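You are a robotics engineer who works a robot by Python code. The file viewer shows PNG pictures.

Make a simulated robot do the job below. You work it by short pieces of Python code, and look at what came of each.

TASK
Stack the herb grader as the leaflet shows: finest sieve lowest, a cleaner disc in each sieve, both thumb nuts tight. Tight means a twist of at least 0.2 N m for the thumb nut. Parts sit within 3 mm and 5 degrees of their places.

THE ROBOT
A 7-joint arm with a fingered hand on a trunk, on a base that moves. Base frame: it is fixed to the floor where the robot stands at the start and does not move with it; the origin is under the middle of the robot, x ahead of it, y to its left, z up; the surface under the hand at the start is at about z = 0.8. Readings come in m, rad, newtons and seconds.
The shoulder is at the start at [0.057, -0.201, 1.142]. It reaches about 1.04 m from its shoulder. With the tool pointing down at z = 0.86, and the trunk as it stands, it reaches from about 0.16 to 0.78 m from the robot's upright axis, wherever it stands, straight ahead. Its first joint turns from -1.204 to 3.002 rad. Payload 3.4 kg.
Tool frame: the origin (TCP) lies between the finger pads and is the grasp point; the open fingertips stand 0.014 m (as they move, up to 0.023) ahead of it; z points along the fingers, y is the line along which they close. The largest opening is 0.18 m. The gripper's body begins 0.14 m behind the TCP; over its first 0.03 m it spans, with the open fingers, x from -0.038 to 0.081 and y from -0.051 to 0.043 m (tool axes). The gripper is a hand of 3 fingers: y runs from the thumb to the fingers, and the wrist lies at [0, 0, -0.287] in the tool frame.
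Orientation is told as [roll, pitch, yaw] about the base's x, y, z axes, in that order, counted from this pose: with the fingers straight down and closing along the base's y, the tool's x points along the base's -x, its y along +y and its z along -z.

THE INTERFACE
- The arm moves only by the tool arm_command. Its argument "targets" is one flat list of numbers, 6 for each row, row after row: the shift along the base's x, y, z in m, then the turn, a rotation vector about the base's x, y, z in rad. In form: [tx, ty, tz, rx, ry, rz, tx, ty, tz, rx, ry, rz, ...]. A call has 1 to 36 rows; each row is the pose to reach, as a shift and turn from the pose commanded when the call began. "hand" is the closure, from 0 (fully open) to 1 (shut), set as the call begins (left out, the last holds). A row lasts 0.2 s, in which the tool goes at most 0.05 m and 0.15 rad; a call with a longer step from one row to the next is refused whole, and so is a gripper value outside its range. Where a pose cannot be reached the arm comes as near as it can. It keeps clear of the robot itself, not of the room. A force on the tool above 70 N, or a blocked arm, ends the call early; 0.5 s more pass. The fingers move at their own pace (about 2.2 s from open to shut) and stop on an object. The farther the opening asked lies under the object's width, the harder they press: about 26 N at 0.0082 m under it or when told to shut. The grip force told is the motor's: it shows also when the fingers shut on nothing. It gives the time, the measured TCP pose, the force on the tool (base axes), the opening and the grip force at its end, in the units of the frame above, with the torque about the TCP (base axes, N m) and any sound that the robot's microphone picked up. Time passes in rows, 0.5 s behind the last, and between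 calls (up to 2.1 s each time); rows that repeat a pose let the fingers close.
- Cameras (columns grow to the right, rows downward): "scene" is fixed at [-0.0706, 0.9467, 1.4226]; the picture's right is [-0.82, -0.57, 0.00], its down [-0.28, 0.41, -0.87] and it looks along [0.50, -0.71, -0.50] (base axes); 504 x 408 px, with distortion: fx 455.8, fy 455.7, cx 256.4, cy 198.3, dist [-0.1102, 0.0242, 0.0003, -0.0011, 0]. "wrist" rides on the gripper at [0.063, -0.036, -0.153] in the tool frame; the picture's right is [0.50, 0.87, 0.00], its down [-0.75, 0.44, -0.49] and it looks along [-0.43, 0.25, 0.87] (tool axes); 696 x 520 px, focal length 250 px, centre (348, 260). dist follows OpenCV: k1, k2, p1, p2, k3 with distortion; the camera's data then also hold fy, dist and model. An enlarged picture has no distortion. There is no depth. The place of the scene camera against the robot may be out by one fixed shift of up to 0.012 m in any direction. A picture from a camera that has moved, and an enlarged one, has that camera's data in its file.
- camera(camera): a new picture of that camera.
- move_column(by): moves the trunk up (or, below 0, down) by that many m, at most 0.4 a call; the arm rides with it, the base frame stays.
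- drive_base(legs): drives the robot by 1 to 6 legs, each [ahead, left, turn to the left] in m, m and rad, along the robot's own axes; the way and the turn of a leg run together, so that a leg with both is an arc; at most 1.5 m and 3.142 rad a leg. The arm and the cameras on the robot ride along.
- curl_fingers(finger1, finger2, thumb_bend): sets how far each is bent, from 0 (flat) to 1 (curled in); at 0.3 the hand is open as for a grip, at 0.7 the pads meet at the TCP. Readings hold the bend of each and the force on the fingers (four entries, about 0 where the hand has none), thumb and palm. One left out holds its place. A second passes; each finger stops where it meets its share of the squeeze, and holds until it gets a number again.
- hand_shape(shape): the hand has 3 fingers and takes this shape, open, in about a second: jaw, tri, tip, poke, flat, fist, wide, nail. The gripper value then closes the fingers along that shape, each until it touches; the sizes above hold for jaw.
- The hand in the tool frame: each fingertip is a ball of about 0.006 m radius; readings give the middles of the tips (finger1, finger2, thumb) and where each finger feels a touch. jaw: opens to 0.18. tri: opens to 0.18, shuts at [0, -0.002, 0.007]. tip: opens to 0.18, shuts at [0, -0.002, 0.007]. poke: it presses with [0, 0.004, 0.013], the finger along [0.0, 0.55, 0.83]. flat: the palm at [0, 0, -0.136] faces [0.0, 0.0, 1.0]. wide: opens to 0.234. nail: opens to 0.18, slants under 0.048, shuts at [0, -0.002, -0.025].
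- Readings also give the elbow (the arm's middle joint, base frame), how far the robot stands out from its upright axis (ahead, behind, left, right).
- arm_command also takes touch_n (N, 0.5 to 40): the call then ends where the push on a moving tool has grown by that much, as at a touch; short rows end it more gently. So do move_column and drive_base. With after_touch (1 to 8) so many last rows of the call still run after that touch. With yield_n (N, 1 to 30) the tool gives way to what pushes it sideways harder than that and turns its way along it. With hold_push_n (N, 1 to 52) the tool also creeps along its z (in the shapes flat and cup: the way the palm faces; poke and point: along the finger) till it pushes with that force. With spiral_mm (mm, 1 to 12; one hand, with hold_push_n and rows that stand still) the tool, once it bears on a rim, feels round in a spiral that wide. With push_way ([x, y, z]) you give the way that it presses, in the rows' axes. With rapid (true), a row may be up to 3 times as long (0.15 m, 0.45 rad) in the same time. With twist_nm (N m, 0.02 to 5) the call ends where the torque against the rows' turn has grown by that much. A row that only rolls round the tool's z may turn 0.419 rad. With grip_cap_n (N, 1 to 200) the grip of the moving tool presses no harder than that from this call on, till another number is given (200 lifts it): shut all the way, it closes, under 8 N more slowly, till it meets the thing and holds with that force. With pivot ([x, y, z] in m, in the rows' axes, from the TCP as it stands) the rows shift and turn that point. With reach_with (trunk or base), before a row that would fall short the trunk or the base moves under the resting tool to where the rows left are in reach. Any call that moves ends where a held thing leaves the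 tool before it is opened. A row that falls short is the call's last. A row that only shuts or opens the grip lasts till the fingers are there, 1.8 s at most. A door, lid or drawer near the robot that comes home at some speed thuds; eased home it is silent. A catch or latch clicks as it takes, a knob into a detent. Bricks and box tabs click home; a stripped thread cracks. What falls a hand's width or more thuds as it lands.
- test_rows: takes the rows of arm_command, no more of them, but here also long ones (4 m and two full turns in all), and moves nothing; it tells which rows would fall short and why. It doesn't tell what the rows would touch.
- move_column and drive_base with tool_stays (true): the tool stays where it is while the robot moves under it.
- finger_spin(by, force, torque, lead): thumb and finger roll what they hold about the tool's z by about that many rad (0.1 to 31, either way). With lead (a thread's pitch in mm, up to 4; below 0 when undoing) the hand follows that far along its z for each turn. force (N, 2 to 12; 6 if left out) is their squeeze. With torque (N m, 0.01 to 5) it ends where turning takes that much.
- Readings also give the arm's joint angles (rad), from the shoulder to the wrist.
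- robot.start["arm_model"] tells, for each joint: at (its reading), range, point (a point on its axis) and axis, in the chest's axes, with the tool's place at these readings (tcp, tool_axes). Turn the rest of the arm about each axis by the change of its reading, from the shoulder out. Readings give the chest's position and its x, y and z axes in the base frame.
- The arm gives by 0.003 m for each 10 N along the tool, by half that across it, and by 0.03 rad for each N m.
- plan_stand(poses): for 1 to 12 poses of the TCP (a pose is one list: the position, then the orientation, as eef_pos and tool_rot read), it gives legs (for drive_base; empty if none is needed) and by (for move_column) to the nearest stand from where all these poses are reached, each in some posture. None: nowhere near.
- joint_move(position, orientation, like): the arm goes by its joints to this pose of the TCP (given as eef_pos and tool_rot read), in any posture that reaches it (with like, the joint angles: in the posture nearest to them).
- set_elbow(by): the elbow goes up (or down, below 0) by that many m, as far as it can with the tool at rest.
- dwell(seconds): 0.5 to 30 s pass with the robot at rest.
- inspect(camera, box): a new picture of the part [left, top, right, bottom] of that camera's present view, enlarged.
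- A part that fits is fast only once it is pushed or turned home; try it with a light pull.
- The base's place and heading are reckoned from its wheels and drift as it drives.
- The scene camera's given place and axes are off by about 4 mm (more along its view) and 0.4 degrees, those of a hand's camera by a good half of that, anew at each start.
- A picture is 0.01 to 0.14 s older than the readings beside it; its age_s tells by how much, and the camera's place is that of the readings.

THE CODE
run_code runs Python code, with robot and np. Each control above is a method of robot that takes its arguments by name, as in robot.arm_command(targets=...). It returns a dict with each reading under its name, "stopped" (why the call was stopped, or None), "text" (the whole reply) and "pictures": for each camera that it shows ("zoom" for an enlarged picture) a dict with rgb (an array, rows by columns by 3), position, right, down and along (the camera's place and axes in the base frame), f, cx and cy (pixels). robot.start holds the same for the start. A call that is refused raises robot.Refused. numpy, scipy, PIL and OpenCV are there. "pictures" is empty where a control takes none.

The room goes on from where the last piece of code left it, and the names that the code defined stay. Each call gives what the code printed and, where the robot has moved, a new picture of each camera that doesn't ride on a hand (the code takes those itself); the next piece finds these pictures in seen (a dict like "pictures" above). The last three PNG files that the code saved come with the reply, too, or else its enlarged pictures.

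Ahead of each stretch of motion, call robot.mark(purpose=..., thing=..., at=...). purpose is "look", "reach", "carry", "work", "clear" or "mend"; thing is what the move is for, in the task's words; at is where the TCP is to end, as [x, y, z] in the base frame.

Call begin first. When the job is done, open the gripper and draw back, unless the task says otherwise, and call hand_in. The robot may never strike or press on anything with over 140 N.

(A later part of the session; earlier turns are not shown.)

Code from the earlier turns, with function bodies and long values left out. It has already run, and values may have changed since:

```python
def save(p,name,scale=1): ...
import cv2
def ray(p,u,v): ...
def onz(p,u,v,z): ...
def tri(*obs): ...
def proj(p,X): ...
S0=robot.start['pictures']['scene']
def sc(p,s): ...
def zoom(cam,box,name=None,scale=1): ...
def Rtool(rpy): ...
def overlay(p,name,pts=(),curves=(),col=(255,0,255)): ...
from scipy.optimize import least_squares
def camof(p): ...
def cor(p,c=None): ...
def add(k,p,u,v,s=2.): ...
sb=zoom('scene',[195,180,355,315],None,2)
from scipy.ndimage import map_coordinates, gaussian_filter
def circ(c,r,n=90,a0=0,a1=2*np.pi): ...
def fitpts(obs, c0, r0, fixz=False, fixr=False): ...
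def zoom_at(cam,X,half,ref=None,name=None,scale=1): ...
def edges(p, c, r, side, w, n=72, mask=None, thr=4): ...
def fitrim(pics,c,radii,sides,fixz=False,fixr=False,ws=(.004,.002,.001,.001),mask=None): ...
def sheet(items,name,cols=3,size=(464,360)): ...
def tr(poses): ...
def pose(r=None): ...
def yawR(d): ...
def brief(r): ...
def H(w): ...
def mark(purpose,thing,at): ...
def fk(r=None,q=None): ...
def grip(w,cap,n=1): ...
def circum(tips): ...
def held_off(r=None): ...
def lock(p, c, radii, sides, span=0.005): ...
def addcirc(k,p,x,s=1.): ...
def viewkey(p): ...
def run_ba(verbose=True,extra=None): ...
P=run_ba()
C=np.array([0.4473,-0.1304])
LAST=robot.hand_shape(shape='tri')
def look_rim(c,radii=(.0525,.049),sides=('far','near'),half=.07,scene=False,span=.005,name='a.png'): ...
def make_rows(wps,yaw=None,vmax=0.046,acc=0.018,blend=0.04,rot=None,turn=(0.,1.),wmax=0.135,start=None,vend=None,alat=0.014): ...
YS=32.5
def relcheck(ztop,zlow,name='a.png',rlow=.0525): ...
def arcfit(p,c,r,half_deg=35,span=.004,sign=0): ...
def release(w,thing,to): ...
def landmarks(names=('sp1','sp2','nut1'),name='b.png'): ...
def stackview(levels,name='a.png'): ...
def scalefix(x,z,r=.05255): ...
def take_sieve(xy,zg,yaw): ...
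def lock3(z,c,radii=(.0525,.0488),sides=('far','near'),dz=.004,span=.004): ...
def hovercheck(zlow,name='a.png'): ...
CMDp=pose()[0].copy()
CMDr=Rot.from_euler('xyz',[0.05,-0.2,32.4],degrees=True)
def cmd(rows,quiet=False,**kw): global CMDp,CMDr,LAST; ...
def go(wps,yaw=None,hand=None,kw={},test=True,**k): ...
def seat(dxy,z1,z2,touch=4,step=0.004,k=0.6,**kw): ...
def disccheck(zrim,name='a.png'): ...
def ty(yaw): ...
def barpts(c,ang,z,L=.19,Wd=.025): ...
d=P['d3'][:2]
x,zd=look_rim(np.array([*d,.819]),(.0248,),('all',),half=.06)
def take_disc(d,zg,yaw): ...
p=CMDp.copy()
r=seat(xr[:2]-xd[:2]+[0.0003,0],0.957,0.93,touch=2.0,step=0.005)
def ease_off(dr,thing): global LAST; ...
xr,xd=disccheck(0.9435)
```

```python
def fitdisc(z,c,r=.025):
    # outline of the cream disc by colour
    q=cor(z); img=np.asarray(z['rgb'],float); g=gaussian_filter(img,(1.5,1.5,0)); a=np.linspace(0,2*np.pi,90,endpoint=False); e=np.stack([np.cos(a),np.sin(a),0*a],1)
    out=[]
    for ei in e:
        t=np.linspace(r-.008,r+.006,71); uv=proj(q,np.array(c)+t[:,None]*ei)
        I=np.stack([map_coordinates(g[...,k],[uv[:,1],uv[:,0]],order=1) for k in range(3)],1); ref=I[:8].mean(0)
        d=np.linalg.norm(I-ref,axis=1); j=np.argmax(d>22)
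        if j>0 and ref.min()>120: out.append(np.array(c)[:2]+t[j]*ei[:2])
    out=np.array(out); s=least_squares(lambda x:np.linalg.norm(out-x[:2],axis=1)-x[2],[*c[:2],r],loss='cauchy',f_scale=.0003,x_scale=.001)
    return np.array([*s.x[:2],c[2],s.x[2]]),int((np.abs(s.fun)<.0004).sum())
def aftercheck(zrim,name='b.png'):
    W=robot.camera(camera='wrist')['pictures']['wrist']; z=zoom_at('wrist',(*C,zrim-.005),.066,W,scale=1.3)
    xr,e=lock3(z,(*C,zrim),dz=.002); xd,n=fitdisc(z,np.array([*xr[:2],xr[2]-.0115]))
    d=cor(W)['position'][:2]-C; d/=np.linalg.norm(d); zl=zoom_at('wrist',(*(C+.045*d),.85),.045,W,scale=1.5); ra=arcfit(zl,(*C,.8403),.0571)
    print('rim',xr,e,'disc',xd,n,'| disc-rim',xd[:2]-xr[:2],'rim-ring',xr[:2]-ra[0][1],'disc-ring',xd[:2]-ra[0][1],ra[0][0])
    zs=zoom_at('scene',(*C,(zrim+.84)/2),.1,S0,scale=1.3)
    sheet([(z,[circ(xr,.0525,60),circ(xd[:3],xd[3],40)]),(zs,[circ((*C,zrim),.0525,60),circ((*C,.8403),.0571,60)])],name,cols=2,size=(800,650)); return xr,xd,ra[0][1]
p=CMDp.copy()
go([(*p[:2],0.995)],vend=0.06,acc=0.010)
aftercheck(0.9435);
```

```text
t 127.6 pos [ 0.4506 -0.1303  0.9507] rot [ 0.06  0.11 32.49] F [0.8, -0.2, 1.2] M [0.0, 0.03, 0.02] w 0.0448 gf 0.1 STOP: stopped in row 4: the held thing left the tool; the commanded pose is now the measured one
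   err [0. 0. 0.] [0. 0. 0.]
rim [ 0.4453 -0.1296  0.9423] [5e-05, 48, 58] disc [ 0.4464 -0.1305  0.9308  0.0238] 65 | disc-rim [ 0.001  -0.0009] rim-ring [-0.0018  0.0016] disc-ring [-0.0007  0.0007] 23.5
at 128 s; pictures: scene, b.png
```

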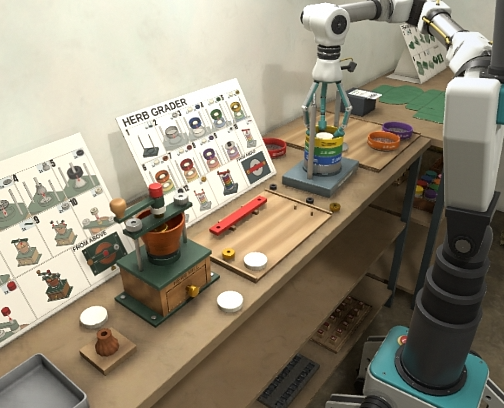

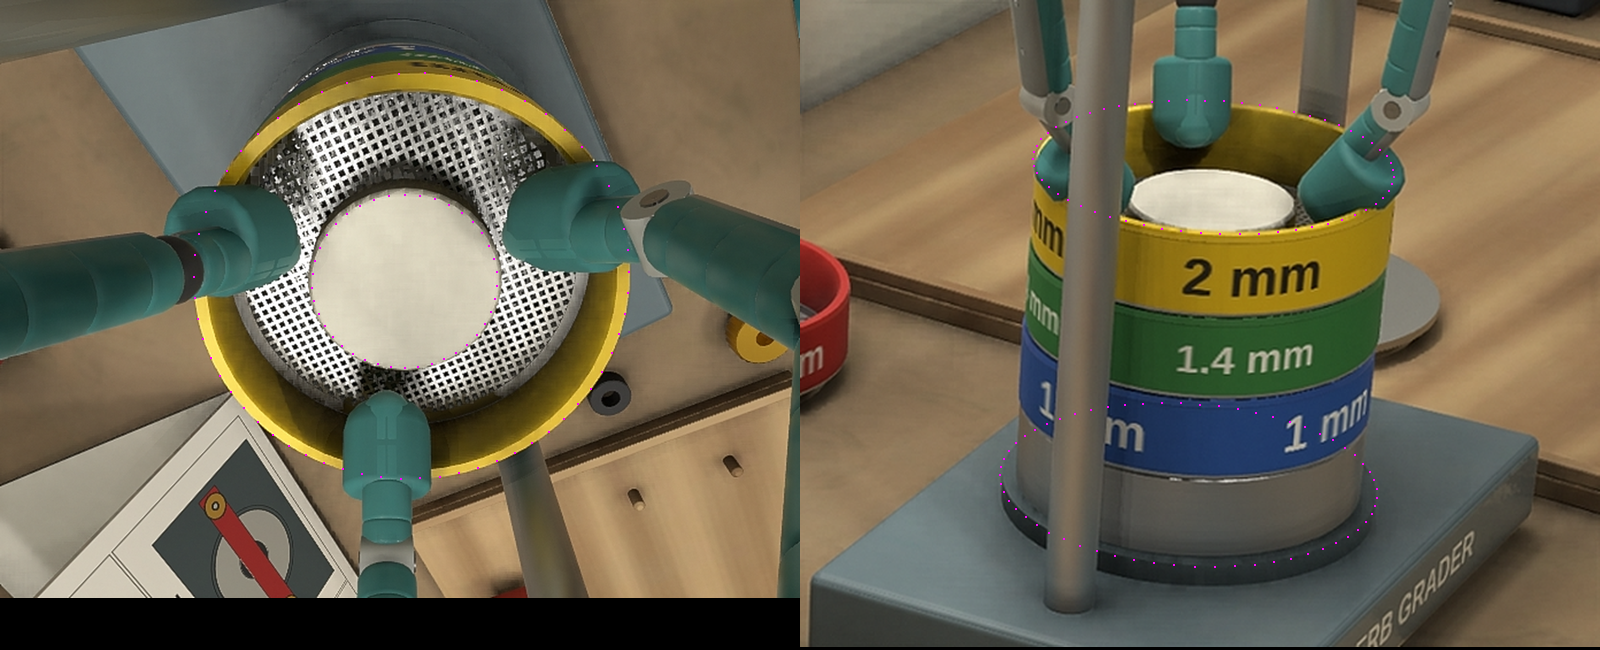

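```python
p=CMDp.copy(); o=np.array([0.3790,-0.4435])
mark('clear','cleaner disc',(*p[:2],0.99))
go([(*p[:2],0.985)],vend=0.06,acc=0.012)
mark('reach','orange 2.8 mm sieve',(*o,0.835))
go([(*p[:2],1.13),(0.39,-0.38,1.13),(*o,1.02),(*o,0.885)],yaw=YS,hand=H(0.128),blend=[0.05,0.05,0.05])
print(LAST['shape'],LAST['fingertips'])
x,zb=look_rim(np.array([*o,.839])); print(scalefix(x,zb))
```

```text
t 128.7 pos [ 0.448 -0.131  0.983] rot [ 0.06  0.11 32.49] F [0.1, -0.4, -0.8] M [0.0, -0.04, 0.0] w 0.0448 gf 0.0 STOP: None
   err [-0.0026 -0.0007 -0.002 ] [0. 0. 0.]
t 132.8 pos [ 0.3765 -0.4431  0.8826] rot [ 0.06  0.11 32.49] F [-0.6, 0.0, -0.2] M [-0.03, -0.03, 0.01] w 0.1294 gf 0.0 STOP: None
   err [-0.0025  0.0004 -0.0024] [-0.01  0.13 -0.01]
tri [[0.0608, 0.0347, 0.0081], [-0.061, 0.0351, 0.0084], [-0.0002, -0.0701, 0.007]]
rim [ 0.3784 -0.4437  0.839   0.0525  0.0488] [4e-05, 66, 69] rel [ 0.0019 -0.0006 -0.0436]
[ 0.3784 -0.4437  0.8389]
at 133 s; pictures: scene, a.png
```

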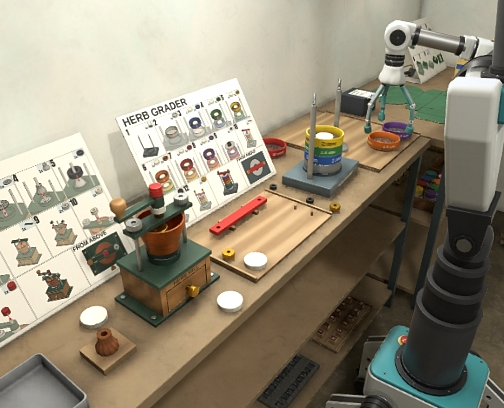

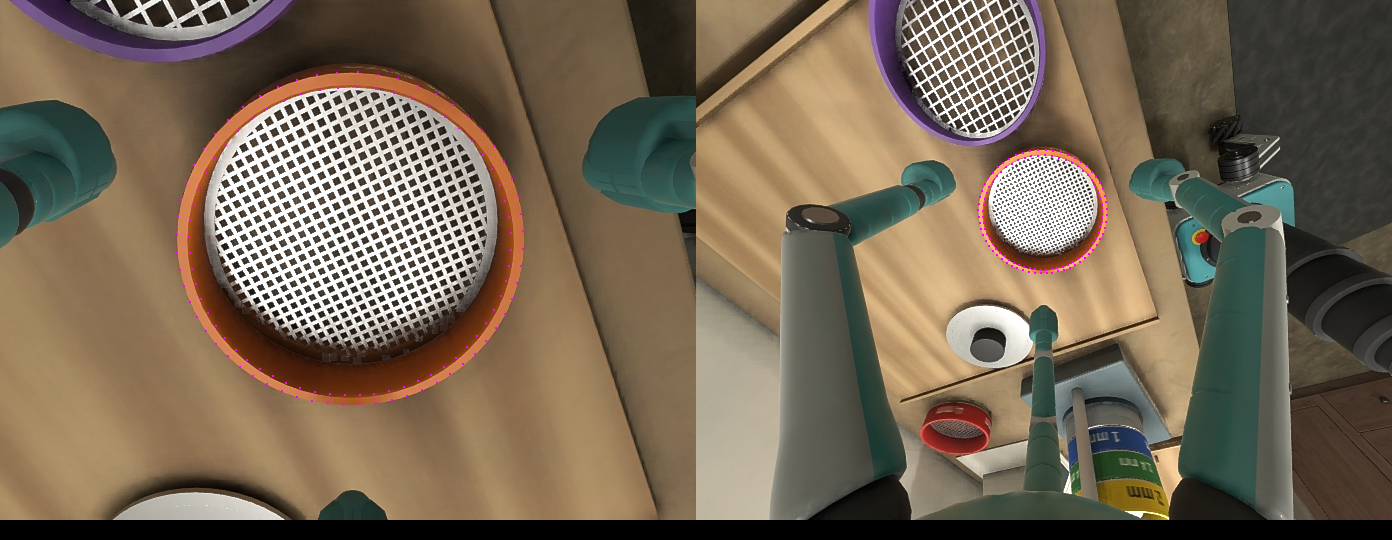

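```python
CMDp=CMDp+[-0.002,0,-0.0018]
o=scalefix(x,zb)[:2]
take_sieve(o+[0.0003,0.0004],0.835,YS)
mark('carry','orange 2.8 mm sieve',(*C,0.965))
p=CMDp.copy()
go([(*p[:2],1.0),(0.40,-0.35,1.14),(*C,1.14),(*C,0.985)],yaw=YS,blend=[0.07,0.07,0.04])
xc,cr=hovercheck(0.9435)
```

```text
t 134.1 pos [ 0.3787 -0.4427  0.8351] rot [ 0.06  0.11 32.49] F [0.7, 0.3, -0.4] M [0.0, 0.06, -0.03] w 0.1294 gf 0.0 STOP: None
   err [0.     0.0006 0.0001] [-0.01  0.13 -0.01]
t 135.4 pos [ 0.3787 -0.4426  0.835 ] rot [ 0.06  0.11 32.49] F [0.0, -0.3, -0.9] M [0.01, 0.0, 0.0] w 0.0974 gf 7.5 STOP: None
   err [0.     0.0007 0.    ] [-0.01  0.13 -0.01]
ff [6.6, 6.5, 0.1, 0.1, 7.1, 0.0] tips [[0.0487, 0.0284, 0.0081], [-0.048, 0.028, 0.0079], [-0.0002, -0.054, 0.0068]]
[-0.0011  0.0009] 0.05532133395096877
t 139.8 pos [ 0.4491 -0.1314  0.9851] rot [-0.06  0.17 32.43] F [-0.1, 0.1, -0.8] M [0.02, -0.02, 0.03] w 0.097 gf 8.0 STOP: None
   err [ 0.0018 -0.001   0.0001] [-0.14  0.11 -0.07]
held wrist [ 0.4492 -0.1304  0.9879] [5e-05, 68, 70] rel [0.0001 0.001  0.0028] tips [-0.0016  0.0017]
ring arc [(np.float64(19.8), array([ 0.4479, -0.1306])), (np.float64(6.6), array([ 0.4481, -0.1324])), (np.float64(6.4), array([ 0.4507, -0.1266]))]
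at 140 s; pictures: scene, a.png
```

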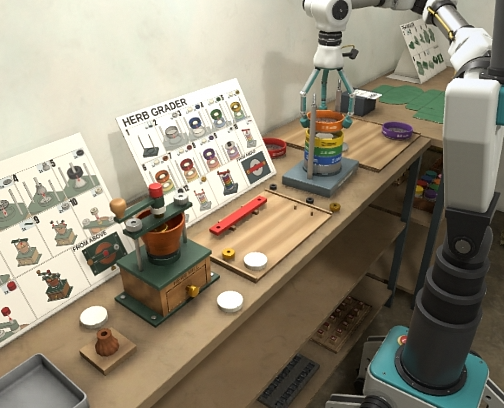

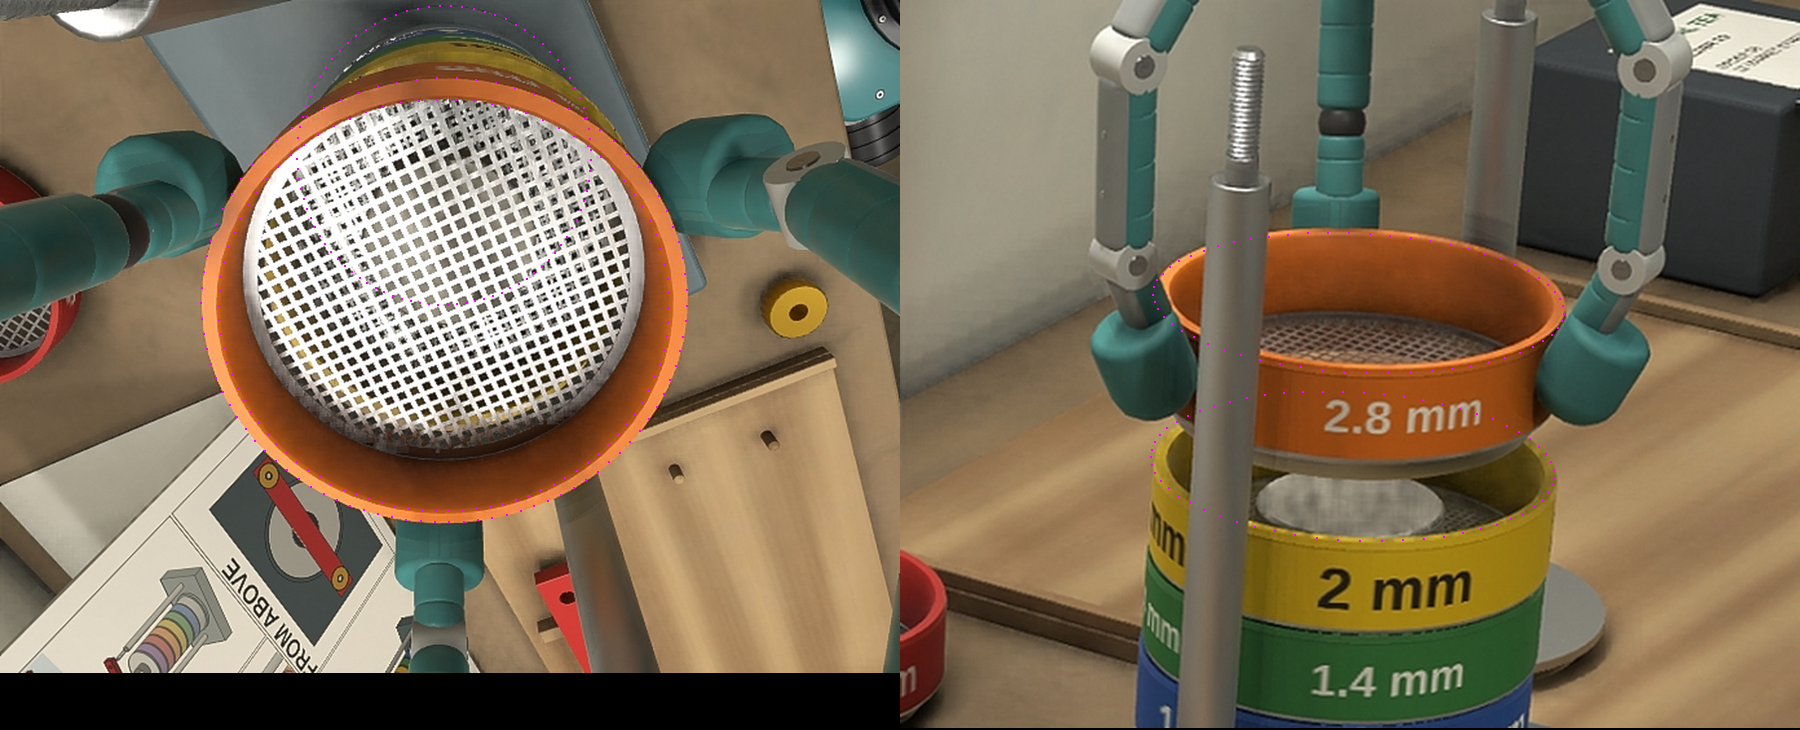

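```python
r=seat(cr+[-0.0005,0.0005]-xc[:2],0.975,0.958,touch=4,k=0.5)
xc,cr=hovercheck(0.9435); print(xc[:2]-cr)
```

```text
t 142.1 pos [ 0.4464 -0.1314  0.9647] rot [ 0.06  0.06 32.43] F [-0.3, 0.2, 0.0] M [0.03, 0.01, 0.04] w 0.0968 gf 8.0 STOP: stopped in row 8: the force on the tool changed by as much as was asked; the commanded pose now lies on the row's line, as far along as the tool got
   err [ 0.     -0.0008  0.    ] [ 0.02  0.08 -0.07]
held wrist [ 0.4474 -0.1308  0.9675] [4e-05, 68, 70] rel [0.001  0.0006 0.0028] tips [-0.0009  0.0009]
ring arc [(np.float64(21.4), array([ 0.4481, -0.1304])), (np.float64(7.3), array([ 0.4489, -0.132 ])), (np.float64(7.0), array([ 0.4509, -0.1264]))]
[-0.0007 -0.0004]
at 142 s; pictures: scene, a.png
```

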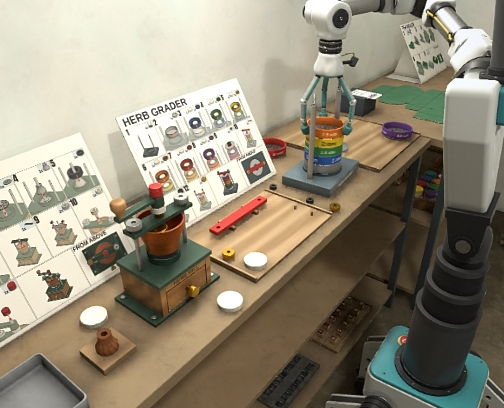

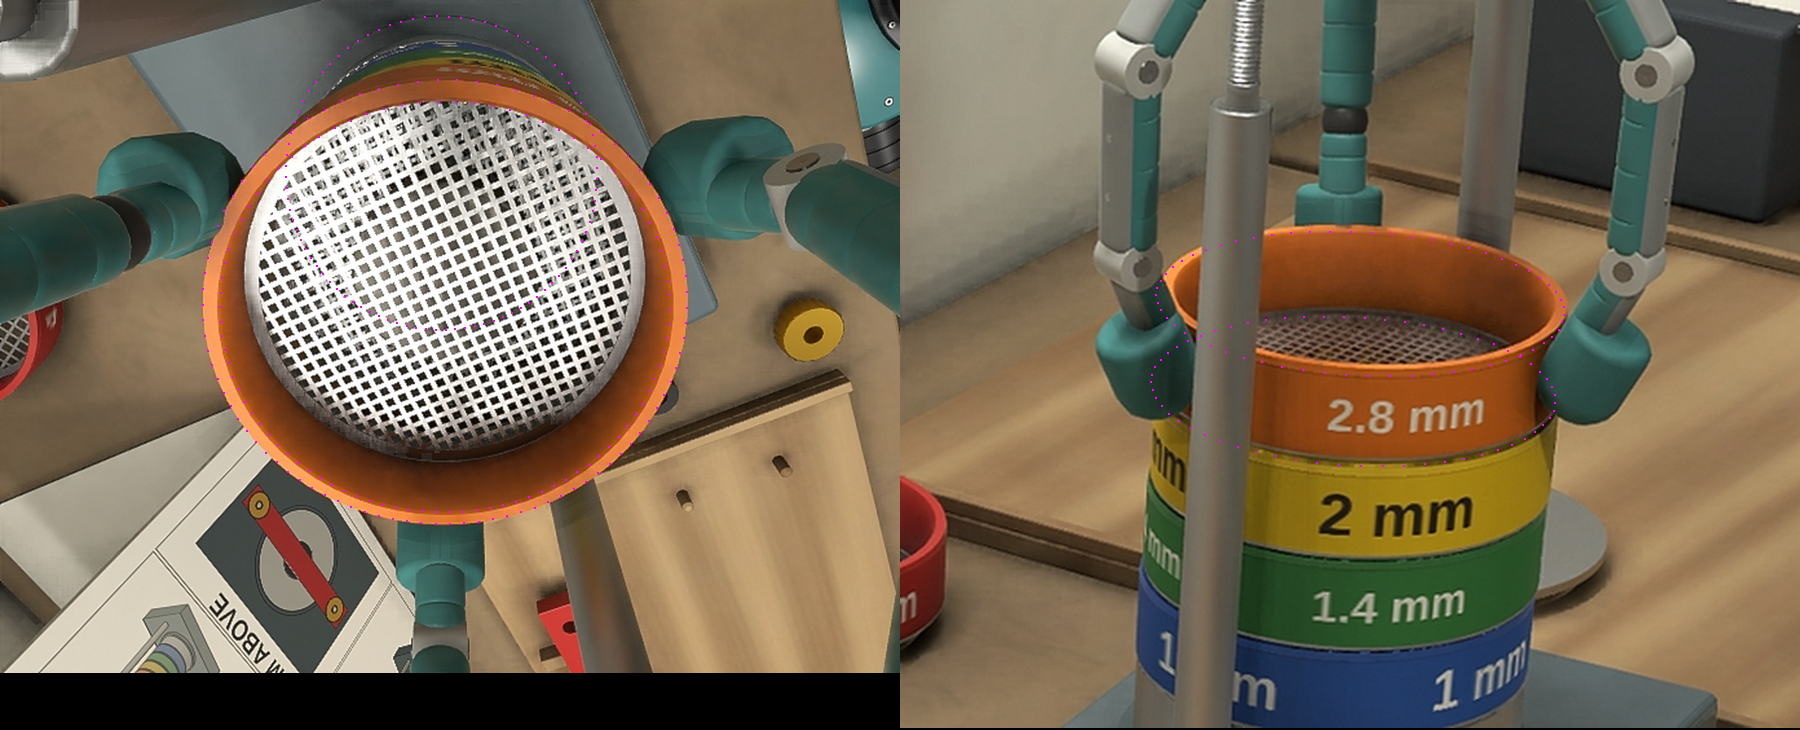

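```python
cmd([[0.0007,-0.0003,0,0,0,0],[0.0015,-0.0006,0,0,0,0]])
xc,cr=hovercheck(0.9435); print(xc[:2]-cr)
```

```text
t 142.9 pos [ 0.4491 -0.1308  0.9653] rot [-0.06  0.17 32.43] F [-0.8, 0.7, 0.4] M [-0.03, 0.05, 0.0] w 0.0963 gf 8.3 STOP: None
   err [0.0012 0.0004 0.0006] [-0.14  0.11 -0.07]
held wrist [ 0.4483 -0.1312  0.9686] [5e-05, 69, 70] rel [-0.0008 -0.0004  0.0033] tips [-0.0009  0.0009]
ring arc [(np.float64(22.4), array([ 0.4479, -0.131 ])), (np.float64(7.8), array([ 0.4511, -0.1264])), (np.float64(7.4), array([ 0.4485, -0.1324]))]
[ 0.0004 -0.0002]
at 143 s; pictures: scene, a.png
```

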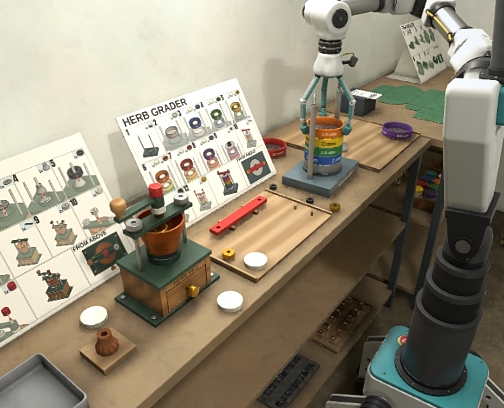

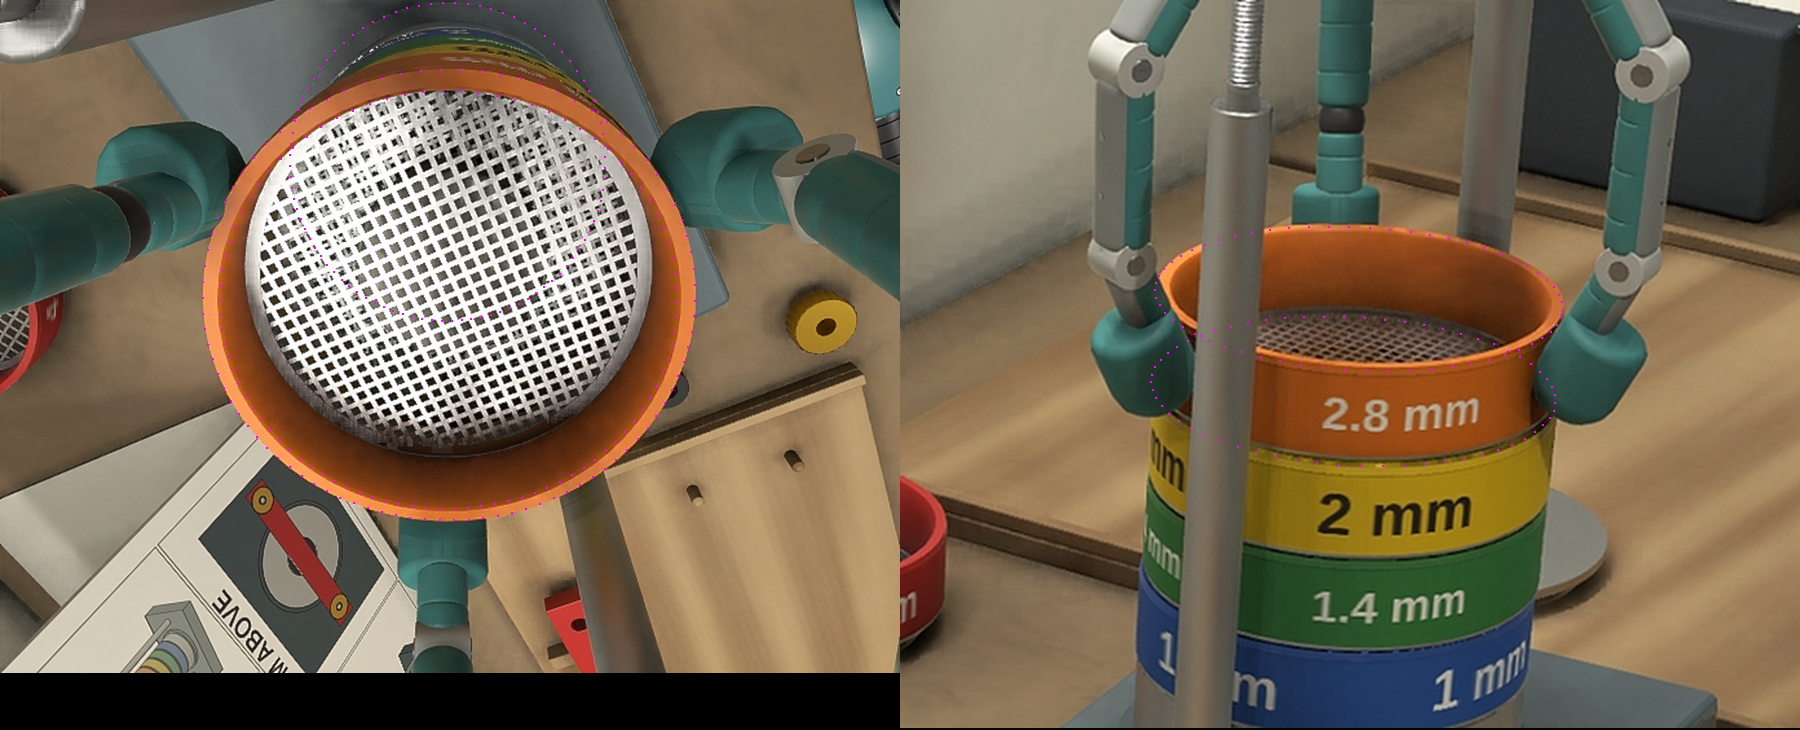

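```python
d2=onz(cor(sb),385,477,.8195); print(d2)
p=CMDp.copy(); release(0.125,'orange 2.8 mm sieve',(*p[:2],1.12))
W=robot.camera(camera='wrist')['pictures']['wrist']; z=zoom_at('wrist',(*C,.965),.066,W,scale=1.3); xr,e=lock3(z,(*C,.969),dz=.002)
dd=cor(W)['position'][:2]-C; dd/=np.linalg.norm(dd); zl=zoom_at('wrist',(*(C+.045*dd),.89),.04,W,scale=1.5); ra=arcfit(zl,(*C,.8403),.0571); print(xr,e,xr[:2]-ra[0][1]); save(zl,'c.png')
d=d2[:2]
mark('reach','cleaner disc',(*d,0.8235))
go([(*p[:2],1.135),(0.42,0.06,1.135),(*d,1.0),(*d,0.868)],yaw=60,blend=[0.05,0.08,0.07],turn=(.3,.9))
print(LAST['joint angles'],LAST['elbow'])
x,zd=look_rim(np.array([*d,.819]),(.0248,),('all',),half=.06)
stackview([.865,.891,.917,.943,.969],'b.png');
```

```text
[0.3676 0.3164 0.8195]
t 144.2 pos [ 0.4494 -0.1307  0.9653] rot [ 0.06  0.11 32.49] F [0.7, -0.1, 0.3] M [0.02, 0.02, 0.03] w 0.1241 gf 0.0 STOP: None
   err [0.0015 0.0005 0.0006] [-0.01  0.13 -0.01]
[ 0.4484 -0.1312  0.9685] [5e-05, 68, 70] [ 0.0009 -0.0004]
t 149.7 pos [0.3666 0.3168 0.867 ] rot [-0.4   0.   59.99] F [-1.2, -0.3, 0.2] M [-0.01, -0.01, -0.02] w 0.124 gf 0.0 STOP: None
   err [-0.001   0.0004 -0.001 ] [-0.2  -0.35 -0.01]
[2.075, -0.4, -1.929, 1.262, -1.059, 1.232, 2.033] [0.3775, -0.0222, 1.2617]
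rim [0.37   0.3165 0.819  0.0248] [4e-05, 72, 72] rel [ 0.0034 -0.0003 -0.048 ]
at 150 s; pictures: scene, c.png, a.png, b.png
```

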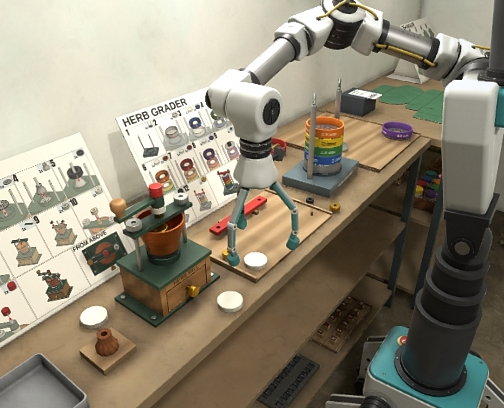

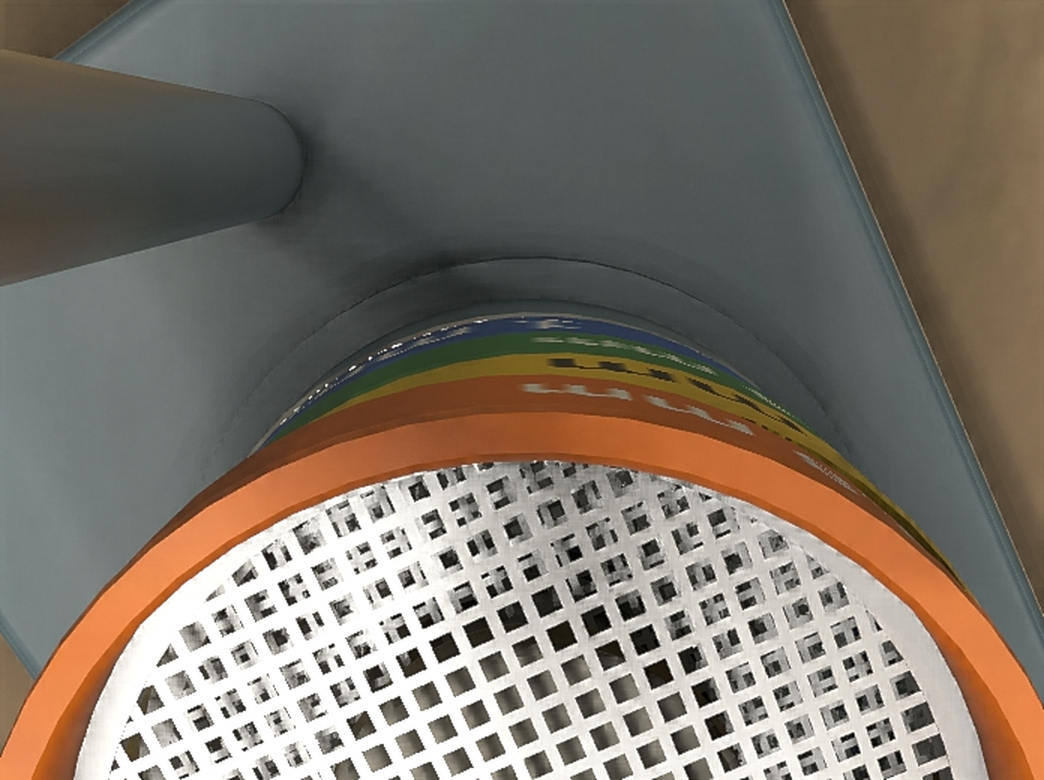

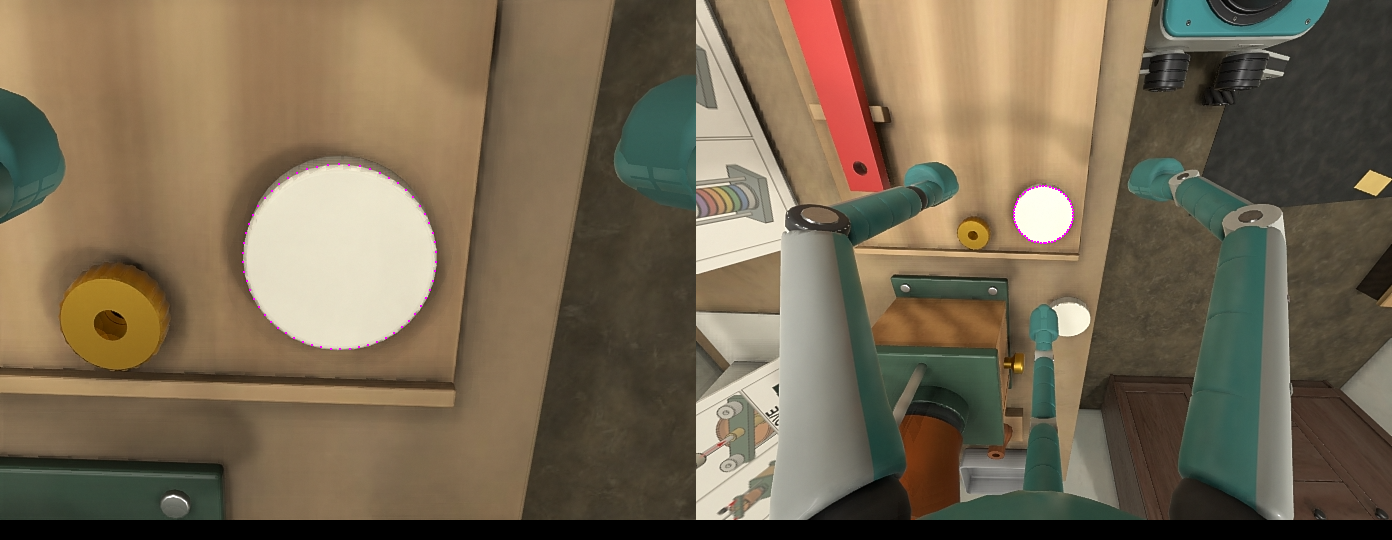

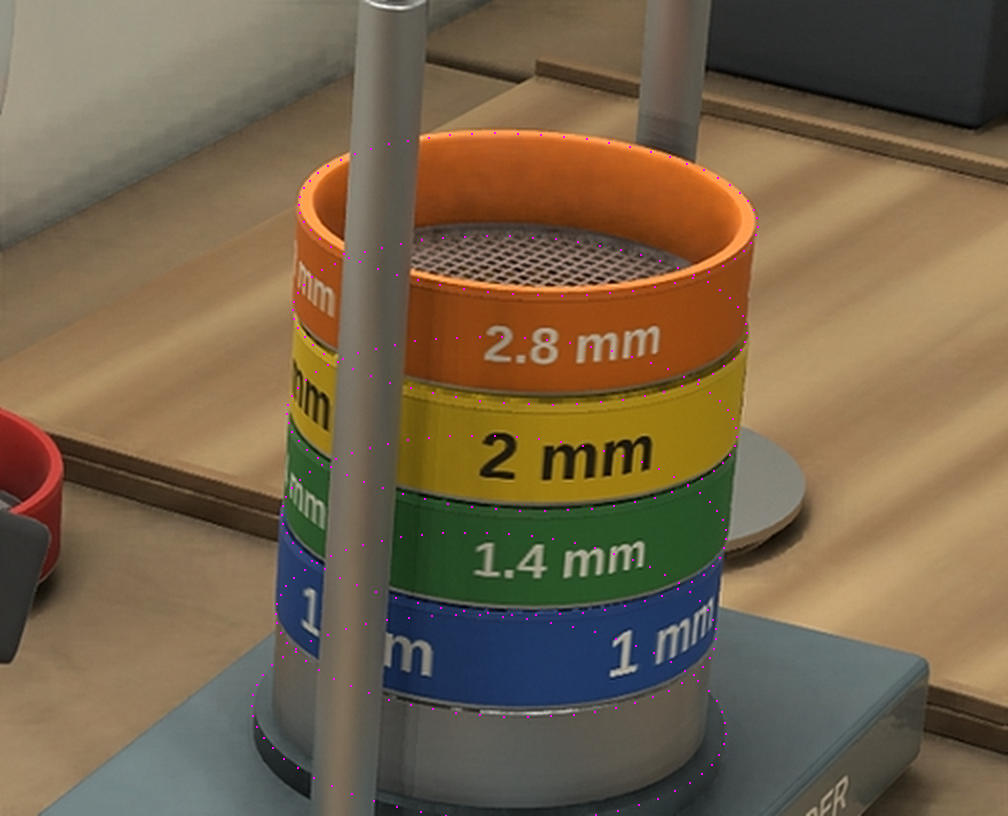

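```python
zrel=zl; crel=ra[0][1]
def hue_mask(img,name):
    hsv=cv2.cvtColor(np.asarray(img,np.uint8),cv2.COLOR_RGB2HSV).astype(float); h=hsv[...,0]*2; s=hsv[...,1]/255
    rng={'orange':(10,32),'yellow':(38,62),'green':(90,160),'blue':(205,245),'red':(-15,8),'purple':(255,300)}[name]
    h=np.where(h>330,h-360,h); return (h>rng[0])&(h<rng[1])&(s>.35)
def outer_arc(z,name,zb,half=50,c=C):
    q=cor(z); m=gaussian_filter(hue_mask(z['rgb'],name).astype(float),1); d=q['position'][:2]-c; a0=np.arctan2(d[1],d[0]); out=[]
    for a in a0+np.radians(np.linspace(-half,half,80)):
        e=np.array([np.cos(a),np.sin(a),0]); t=np.linspace(.058,.046,121); uv=proj(q,np.array([*c,zb])+t[:,None]*e); v=map_coordinates(m,[uv[:,1],uv[:,0]],order=1)
        j=np.argmax(v>.5)
        if j>0: out.append(c+t[j]*e[:2])
    out=np.array(out); s=least_squares(lambda x:np.linalg.norm(out-x,axis=1)-.0525,c,loss='cauchy',f_scale=.0002,x_scale=.001); return s.x,len(out),int((np.abs(s.fun)<.0003).sum())
for nm,zb_ in(('blue',.866),('green',.892),('yellow',.918),('orange',.944)):
    c_,n,k=outer_arc(zrel,nm,zb_); print(nm,c_-crel,n,k)
```

```text
blue [-0.0012  0.0024] 41 27
green [-0.0008  0.0014] 45 38
yellow [-0.0013  0.0011] 60 58
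orange [ 0.0006 -0.0006] 80 72
at 150 s; pictures: none, as the robot has not moved
```

```python
q=cor(zd)
for uv in[(150,373),(300,378),(440,383),(300,400)]: print('rim',onz(q,*uv,.814))
print('nut',onz(q,110,325,.824), 'edge',onz(q,480,200,.808))
W=robot.camera(camera='wrist')['pictures']['wrist']
ze=zoom_at('wrist',(0.338,0.44,.812),.04,W); xe,_,e=lock(ze,(*onz(cor(W),372,319,.812)[:2],.812),(.0248,),('far',),span=.006); print('edge disc',xe,e)
print('scene far disc',onz(cor(S0),93.5,315.5,.812),'edge disc',onz(cor(sb),232,716,.812))
for yw in (15,135):
    rows=make_rows([(0.37,0.3165,.85),(0.37,0.3165,.824)],yw,start=(CMDp,CMDr)); print(yw,len(rows),robot.test_rows(targets=[float(v) for v in rows.ravel()])['text'])
```

```text
rim [0.4242 0.3511 0.814 ]
rim [0.3816 0.3528 0.814 ]
rim [0.3416 0.3545 0.814 ]
rim [0.3818 0.36   0.814 ]
nut [0.4302 0.3318 0.824 ] edge [0.3333 0.3037 0.808 ]
edge disc [0.3441 0.4389 0.812  0.0248] [3e-05, 25, 25]
scene far disc [0.5203 0.6204 0.812 ] edge disc [0.3421 0.4373 0.812 ]
15 6 every row is in reach
fingertips at the last pose, as now bent (base frame): [[0.304, 0.334, 0.816], [0.419, 0.365, 0.817], [0.388, 0.251, 0.817]]
135 10 every row is in reach
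fingertips at the last pose, as now bent (base frame): [[0.389, 0.25, 0.816], [0.305, 0.334, 0.817], [0.419, 0.365, 0.817]]
at 150 s; pictures: scene, 328_zoom.png
```

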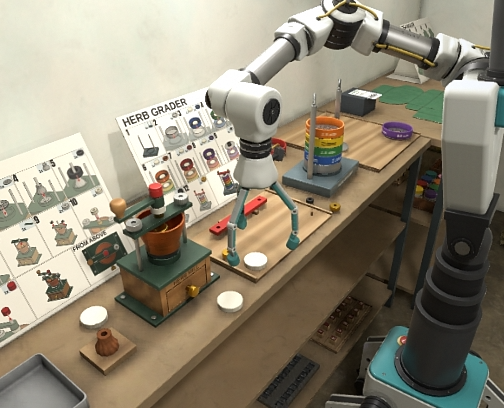

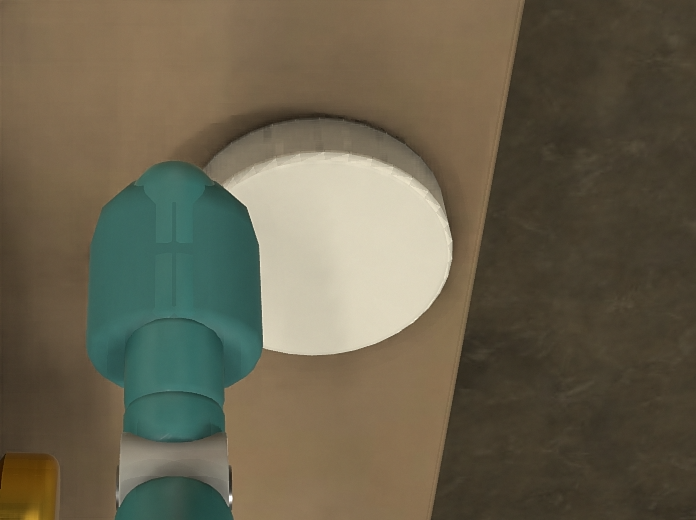

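```python
d=x[:2]+[0.0,0.0003]
go([(*d,0.852),(*d,0.8245)],yaw=17,hand=H(0.064),acc=0.008,vmax=0.010,turn=(0,.45))
print(LAST['fingertips'],LAST['finger forces'],LAST['joint angles'])
r=grip(0.035,6); o,rad=held_off(); print(o,rad)
assert 0.027<rad<0.032 and min(r['finger forces'][0],r['finger forces'][1],r['finger forces'][4])>2
mark('carry','cleaner disc',(*C,0.962))
p=CMDp.copy()
go([(*p[:2],0.96),(0.425,0.04,1.125),(*C,1.125),(*C,0.997)],yaw=YS,blend=[0.07,0.07,0.04],turn=(.1,.6))
xr,xd=disccheck(0.969)
```

```text
t 152.3 pos [0.3704 0.3164 0.8249] rot [-0.11  0.17 16.9 ] F [0.4, -0.9, -0.1] M [-0.03, -0.04, 0.01] w 0.0639 gf 0.1 STOP: None
   err [ 0.0004 -0.0004  0.0004] [-0.16  0.13 -0.1 ]
[[0.0331, 0.0194, 0.0069], [-0.0321, 0.0182, 0.0072], [0.0003, -0.0381, 0.0073]] [0.1, 0.0, 0.0, 0.1, 0.0, 0.1] [1.983, -0.412, -1.963, 1.244, -1.127, 1.203, 2.793]
t 153.2 pos [0.3706 0.3163 0.8248] rot [-0.11  0.17 16.9 ] F [-1.2, 1.1, -0.3] M [-0.03, 0.02, 0.02] w 0.0462 gf 6.1 STOP: None
   err [ 0.0006 -0.0005  0.0003] [-0.16  0.13 -0.1 ]
ff [4.9, 4.8, 0.0, 0.0, 4.6, 0.1] tips [[0.0243, 0.0153, 0.0064], [-0.0241, 0.0153, 0.0073], [-0.0004, -0.029, 0.0074]]
[-0.     -0.0003] 0.028761457032040538
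t 158.6 pos [ 0.4482 -0.1318  0.9969] rot [-0.11 -0.11 32.54] F [-0.2, 0.6, -0.6] M [0.0, 0.01, 0.04] w 0.0469 gf 5.9 STOP: None
   err [ 0.0009 -0.0014 -0.0001] [-0.04 -0.16  0.04]
rim [ 0.4483 -0.1315  0.9689] [9e-05, 43, 56]
disc [ 0.4494 -0.1327  0.9924  0.025 ] [9e-05, 35, 41] rel [ 0.0012 -0.0009 -0.0045] tips (array([ 0.0002, -0.0001]), np.float64(0.028576650207706073))
ring arc (np.float64(25.4), array([ 0.4479, -0.131 ])) rim off ring [ 0.0004 -0.0005]
shift [-0.0011  0.0012]
at 159 s; pictures: scene, a.png
```

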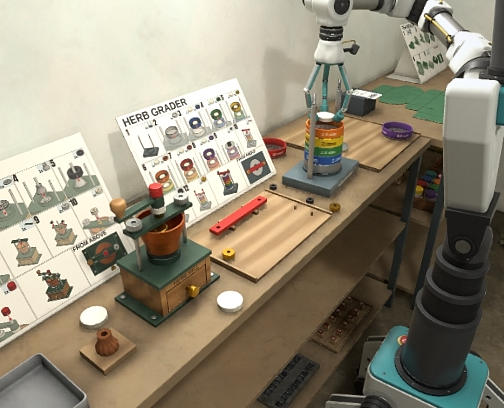

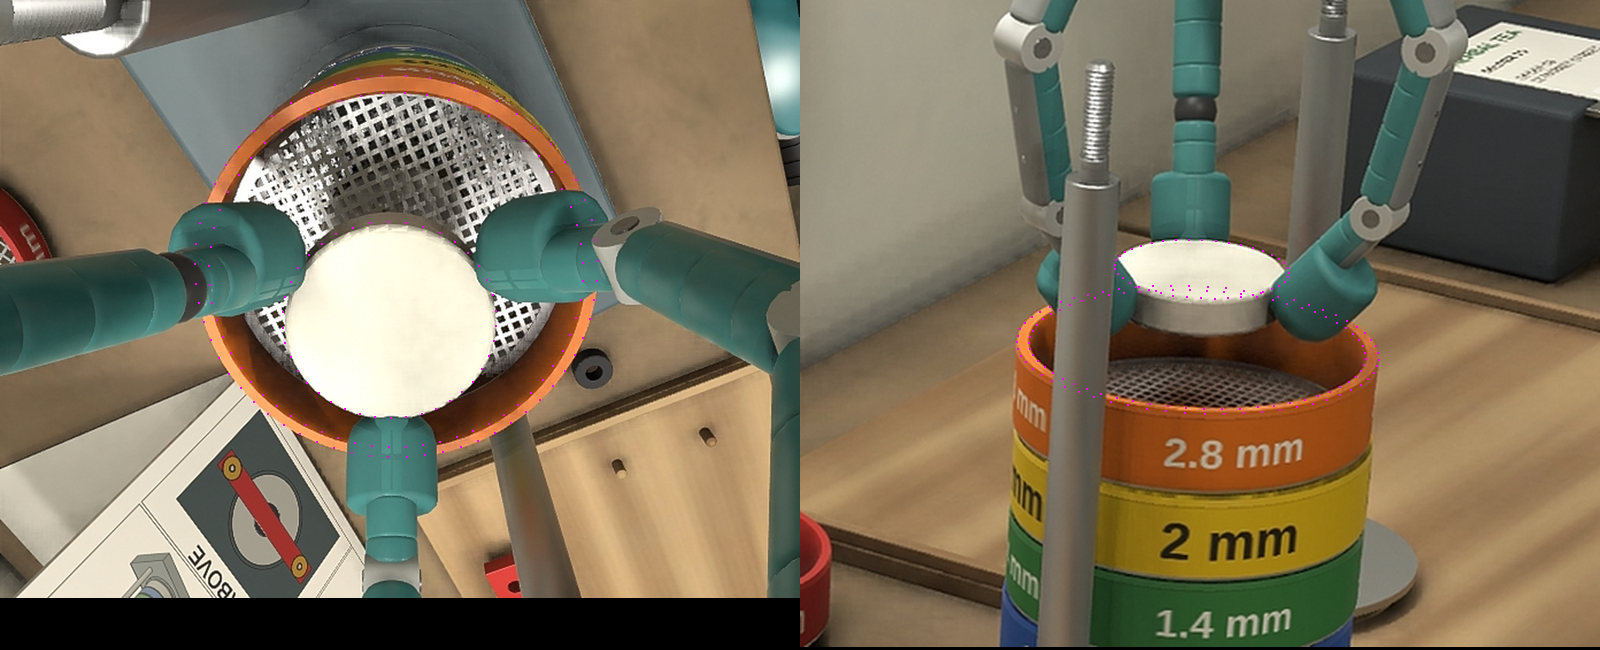

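```python
r=seat(xr[:2]-xd[:2],0.983,0.957,touch=2.0,step=0.005,k=0.5); print(r['finger forces'])
assert pose()[0][2]<0.966
p=CMDp.copy(); r=release(0.0515,'cleaner disc',(*p[:2],1.02)); print(r['finger forces'],np.linalg.norm(np.array(r['fingertips'])[:,:2],axis=1))
go([(*p[:2],1.02)],vend=0.06,acc=0.010)
aftercheck(0.969);
```

```text
t 161.1 pos [ 0.4479 -0.1309  0.963 ] rot [-0.11 -0.11 32.54] F [0.6, 0.2, 1.0] M [-0.02, 0.0, 0.02] w 0.0473 gf 5.8 STOP: stopped in row 9: the force on the tool changed by as much as was asked; the commanded pose now lies on the row's line, as far along as the tool got
   err [ 0.0012 -0.001   0.    ] [-0.04 -0.16  0.04]
[4.6, 5.3, 0.1, 0.1, 5.0, 0.1]
t 161.8 pos [ 0.4479 -0.131   0.9631] rot [-0.11 -0.11 32.54] F [0.9, -0.7, 0.7] M [-0.02, -0.02, -0.01] w 0.0505 gf 0.1 STOP: None
   err [ 0.0012 -0.0011  0.0001] [-0.04 -0.16  0.04]
[0.1, 1.0, 0.0, 0.0, 0.1, 0.0] [0.0295 0.031  0.0312]
t 163.1 pos [ 0.4478 -0.129   1.0182] rot [-0.11 -0.11 32.54] F [0.0, -0.2, -0.2] M [0.02, 0.0, 0.0] w 0.0524 gf 0.0 STOP: None
   err [ 0.0011  0.0009 -0.0018] [-0.04 -0.16  0.04]
rim [ 0.4472 -0.1307  0.9692] [4e-05, 47, 56] disc [ 0.4482 -0.1306  0.9577  0.0238] 73 | disc-rim [0.001 0.   ] rim-ring [0.0009 0.0003] disc-ring [0.0019 0.0004] 24.4
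at 163 s; pictures: scene, b.png
```

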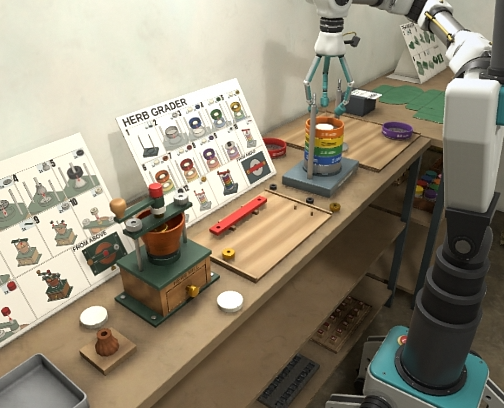

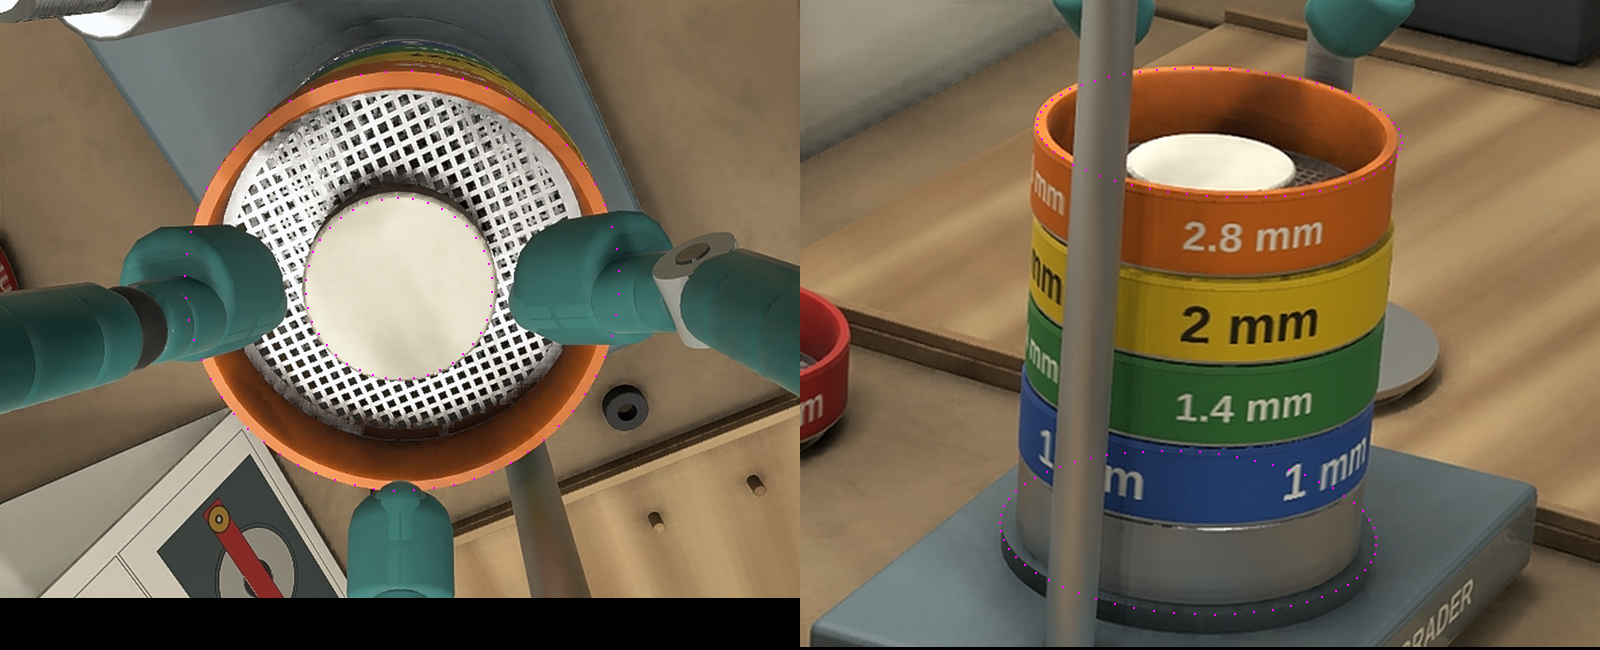

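```python
p=CMDp.copy(); rd=np.array([0.6661,-0.1885])
mark('reach','red 4 mm sieve',(*rd,0.828))
go([(*p[:2],1.11),(0.60,-0.19,1.11),(*rd,1.02),(*rd,0.878)],yaw=12,hand=H(0.128),blend=[0.06,0.05,0.05],turn=(.3,.8))
print(LAST['elbow'],fk()[0][3:6])
x,zb=look_rim(np.array([*rd,.832])); print(scalefix(x,zb))
```

```text
t 166.5 pos [ 0.6652 -0.1886  0.8765] rot [-0.06  0.29 12.15] F [-0.9, -0.2, 0.0] M [0.0, -0.05, 0.02] w 0.1292 gf 0.0 STOP: None
   err [-0.0009 -0.0001 -0.0015] [-0.12  0.27  0.15]
[0.3828, -0.4015, 1.1979] [[ 0.3823 -0.4018  1.1983]
 [ 0.4952 -0.3677  1.1929]
 [ 0.6629 -0.1833  1.1678]]
rim [ 0.6648 -0.1883  0.832   0.0522  0.0484] [5e-05, 64, 66] rel [-0.0004  0.0003 -0.0445]
[ 0.6652 -0.188   0.8305]
at 167 s; pictures: scene, a.png
```

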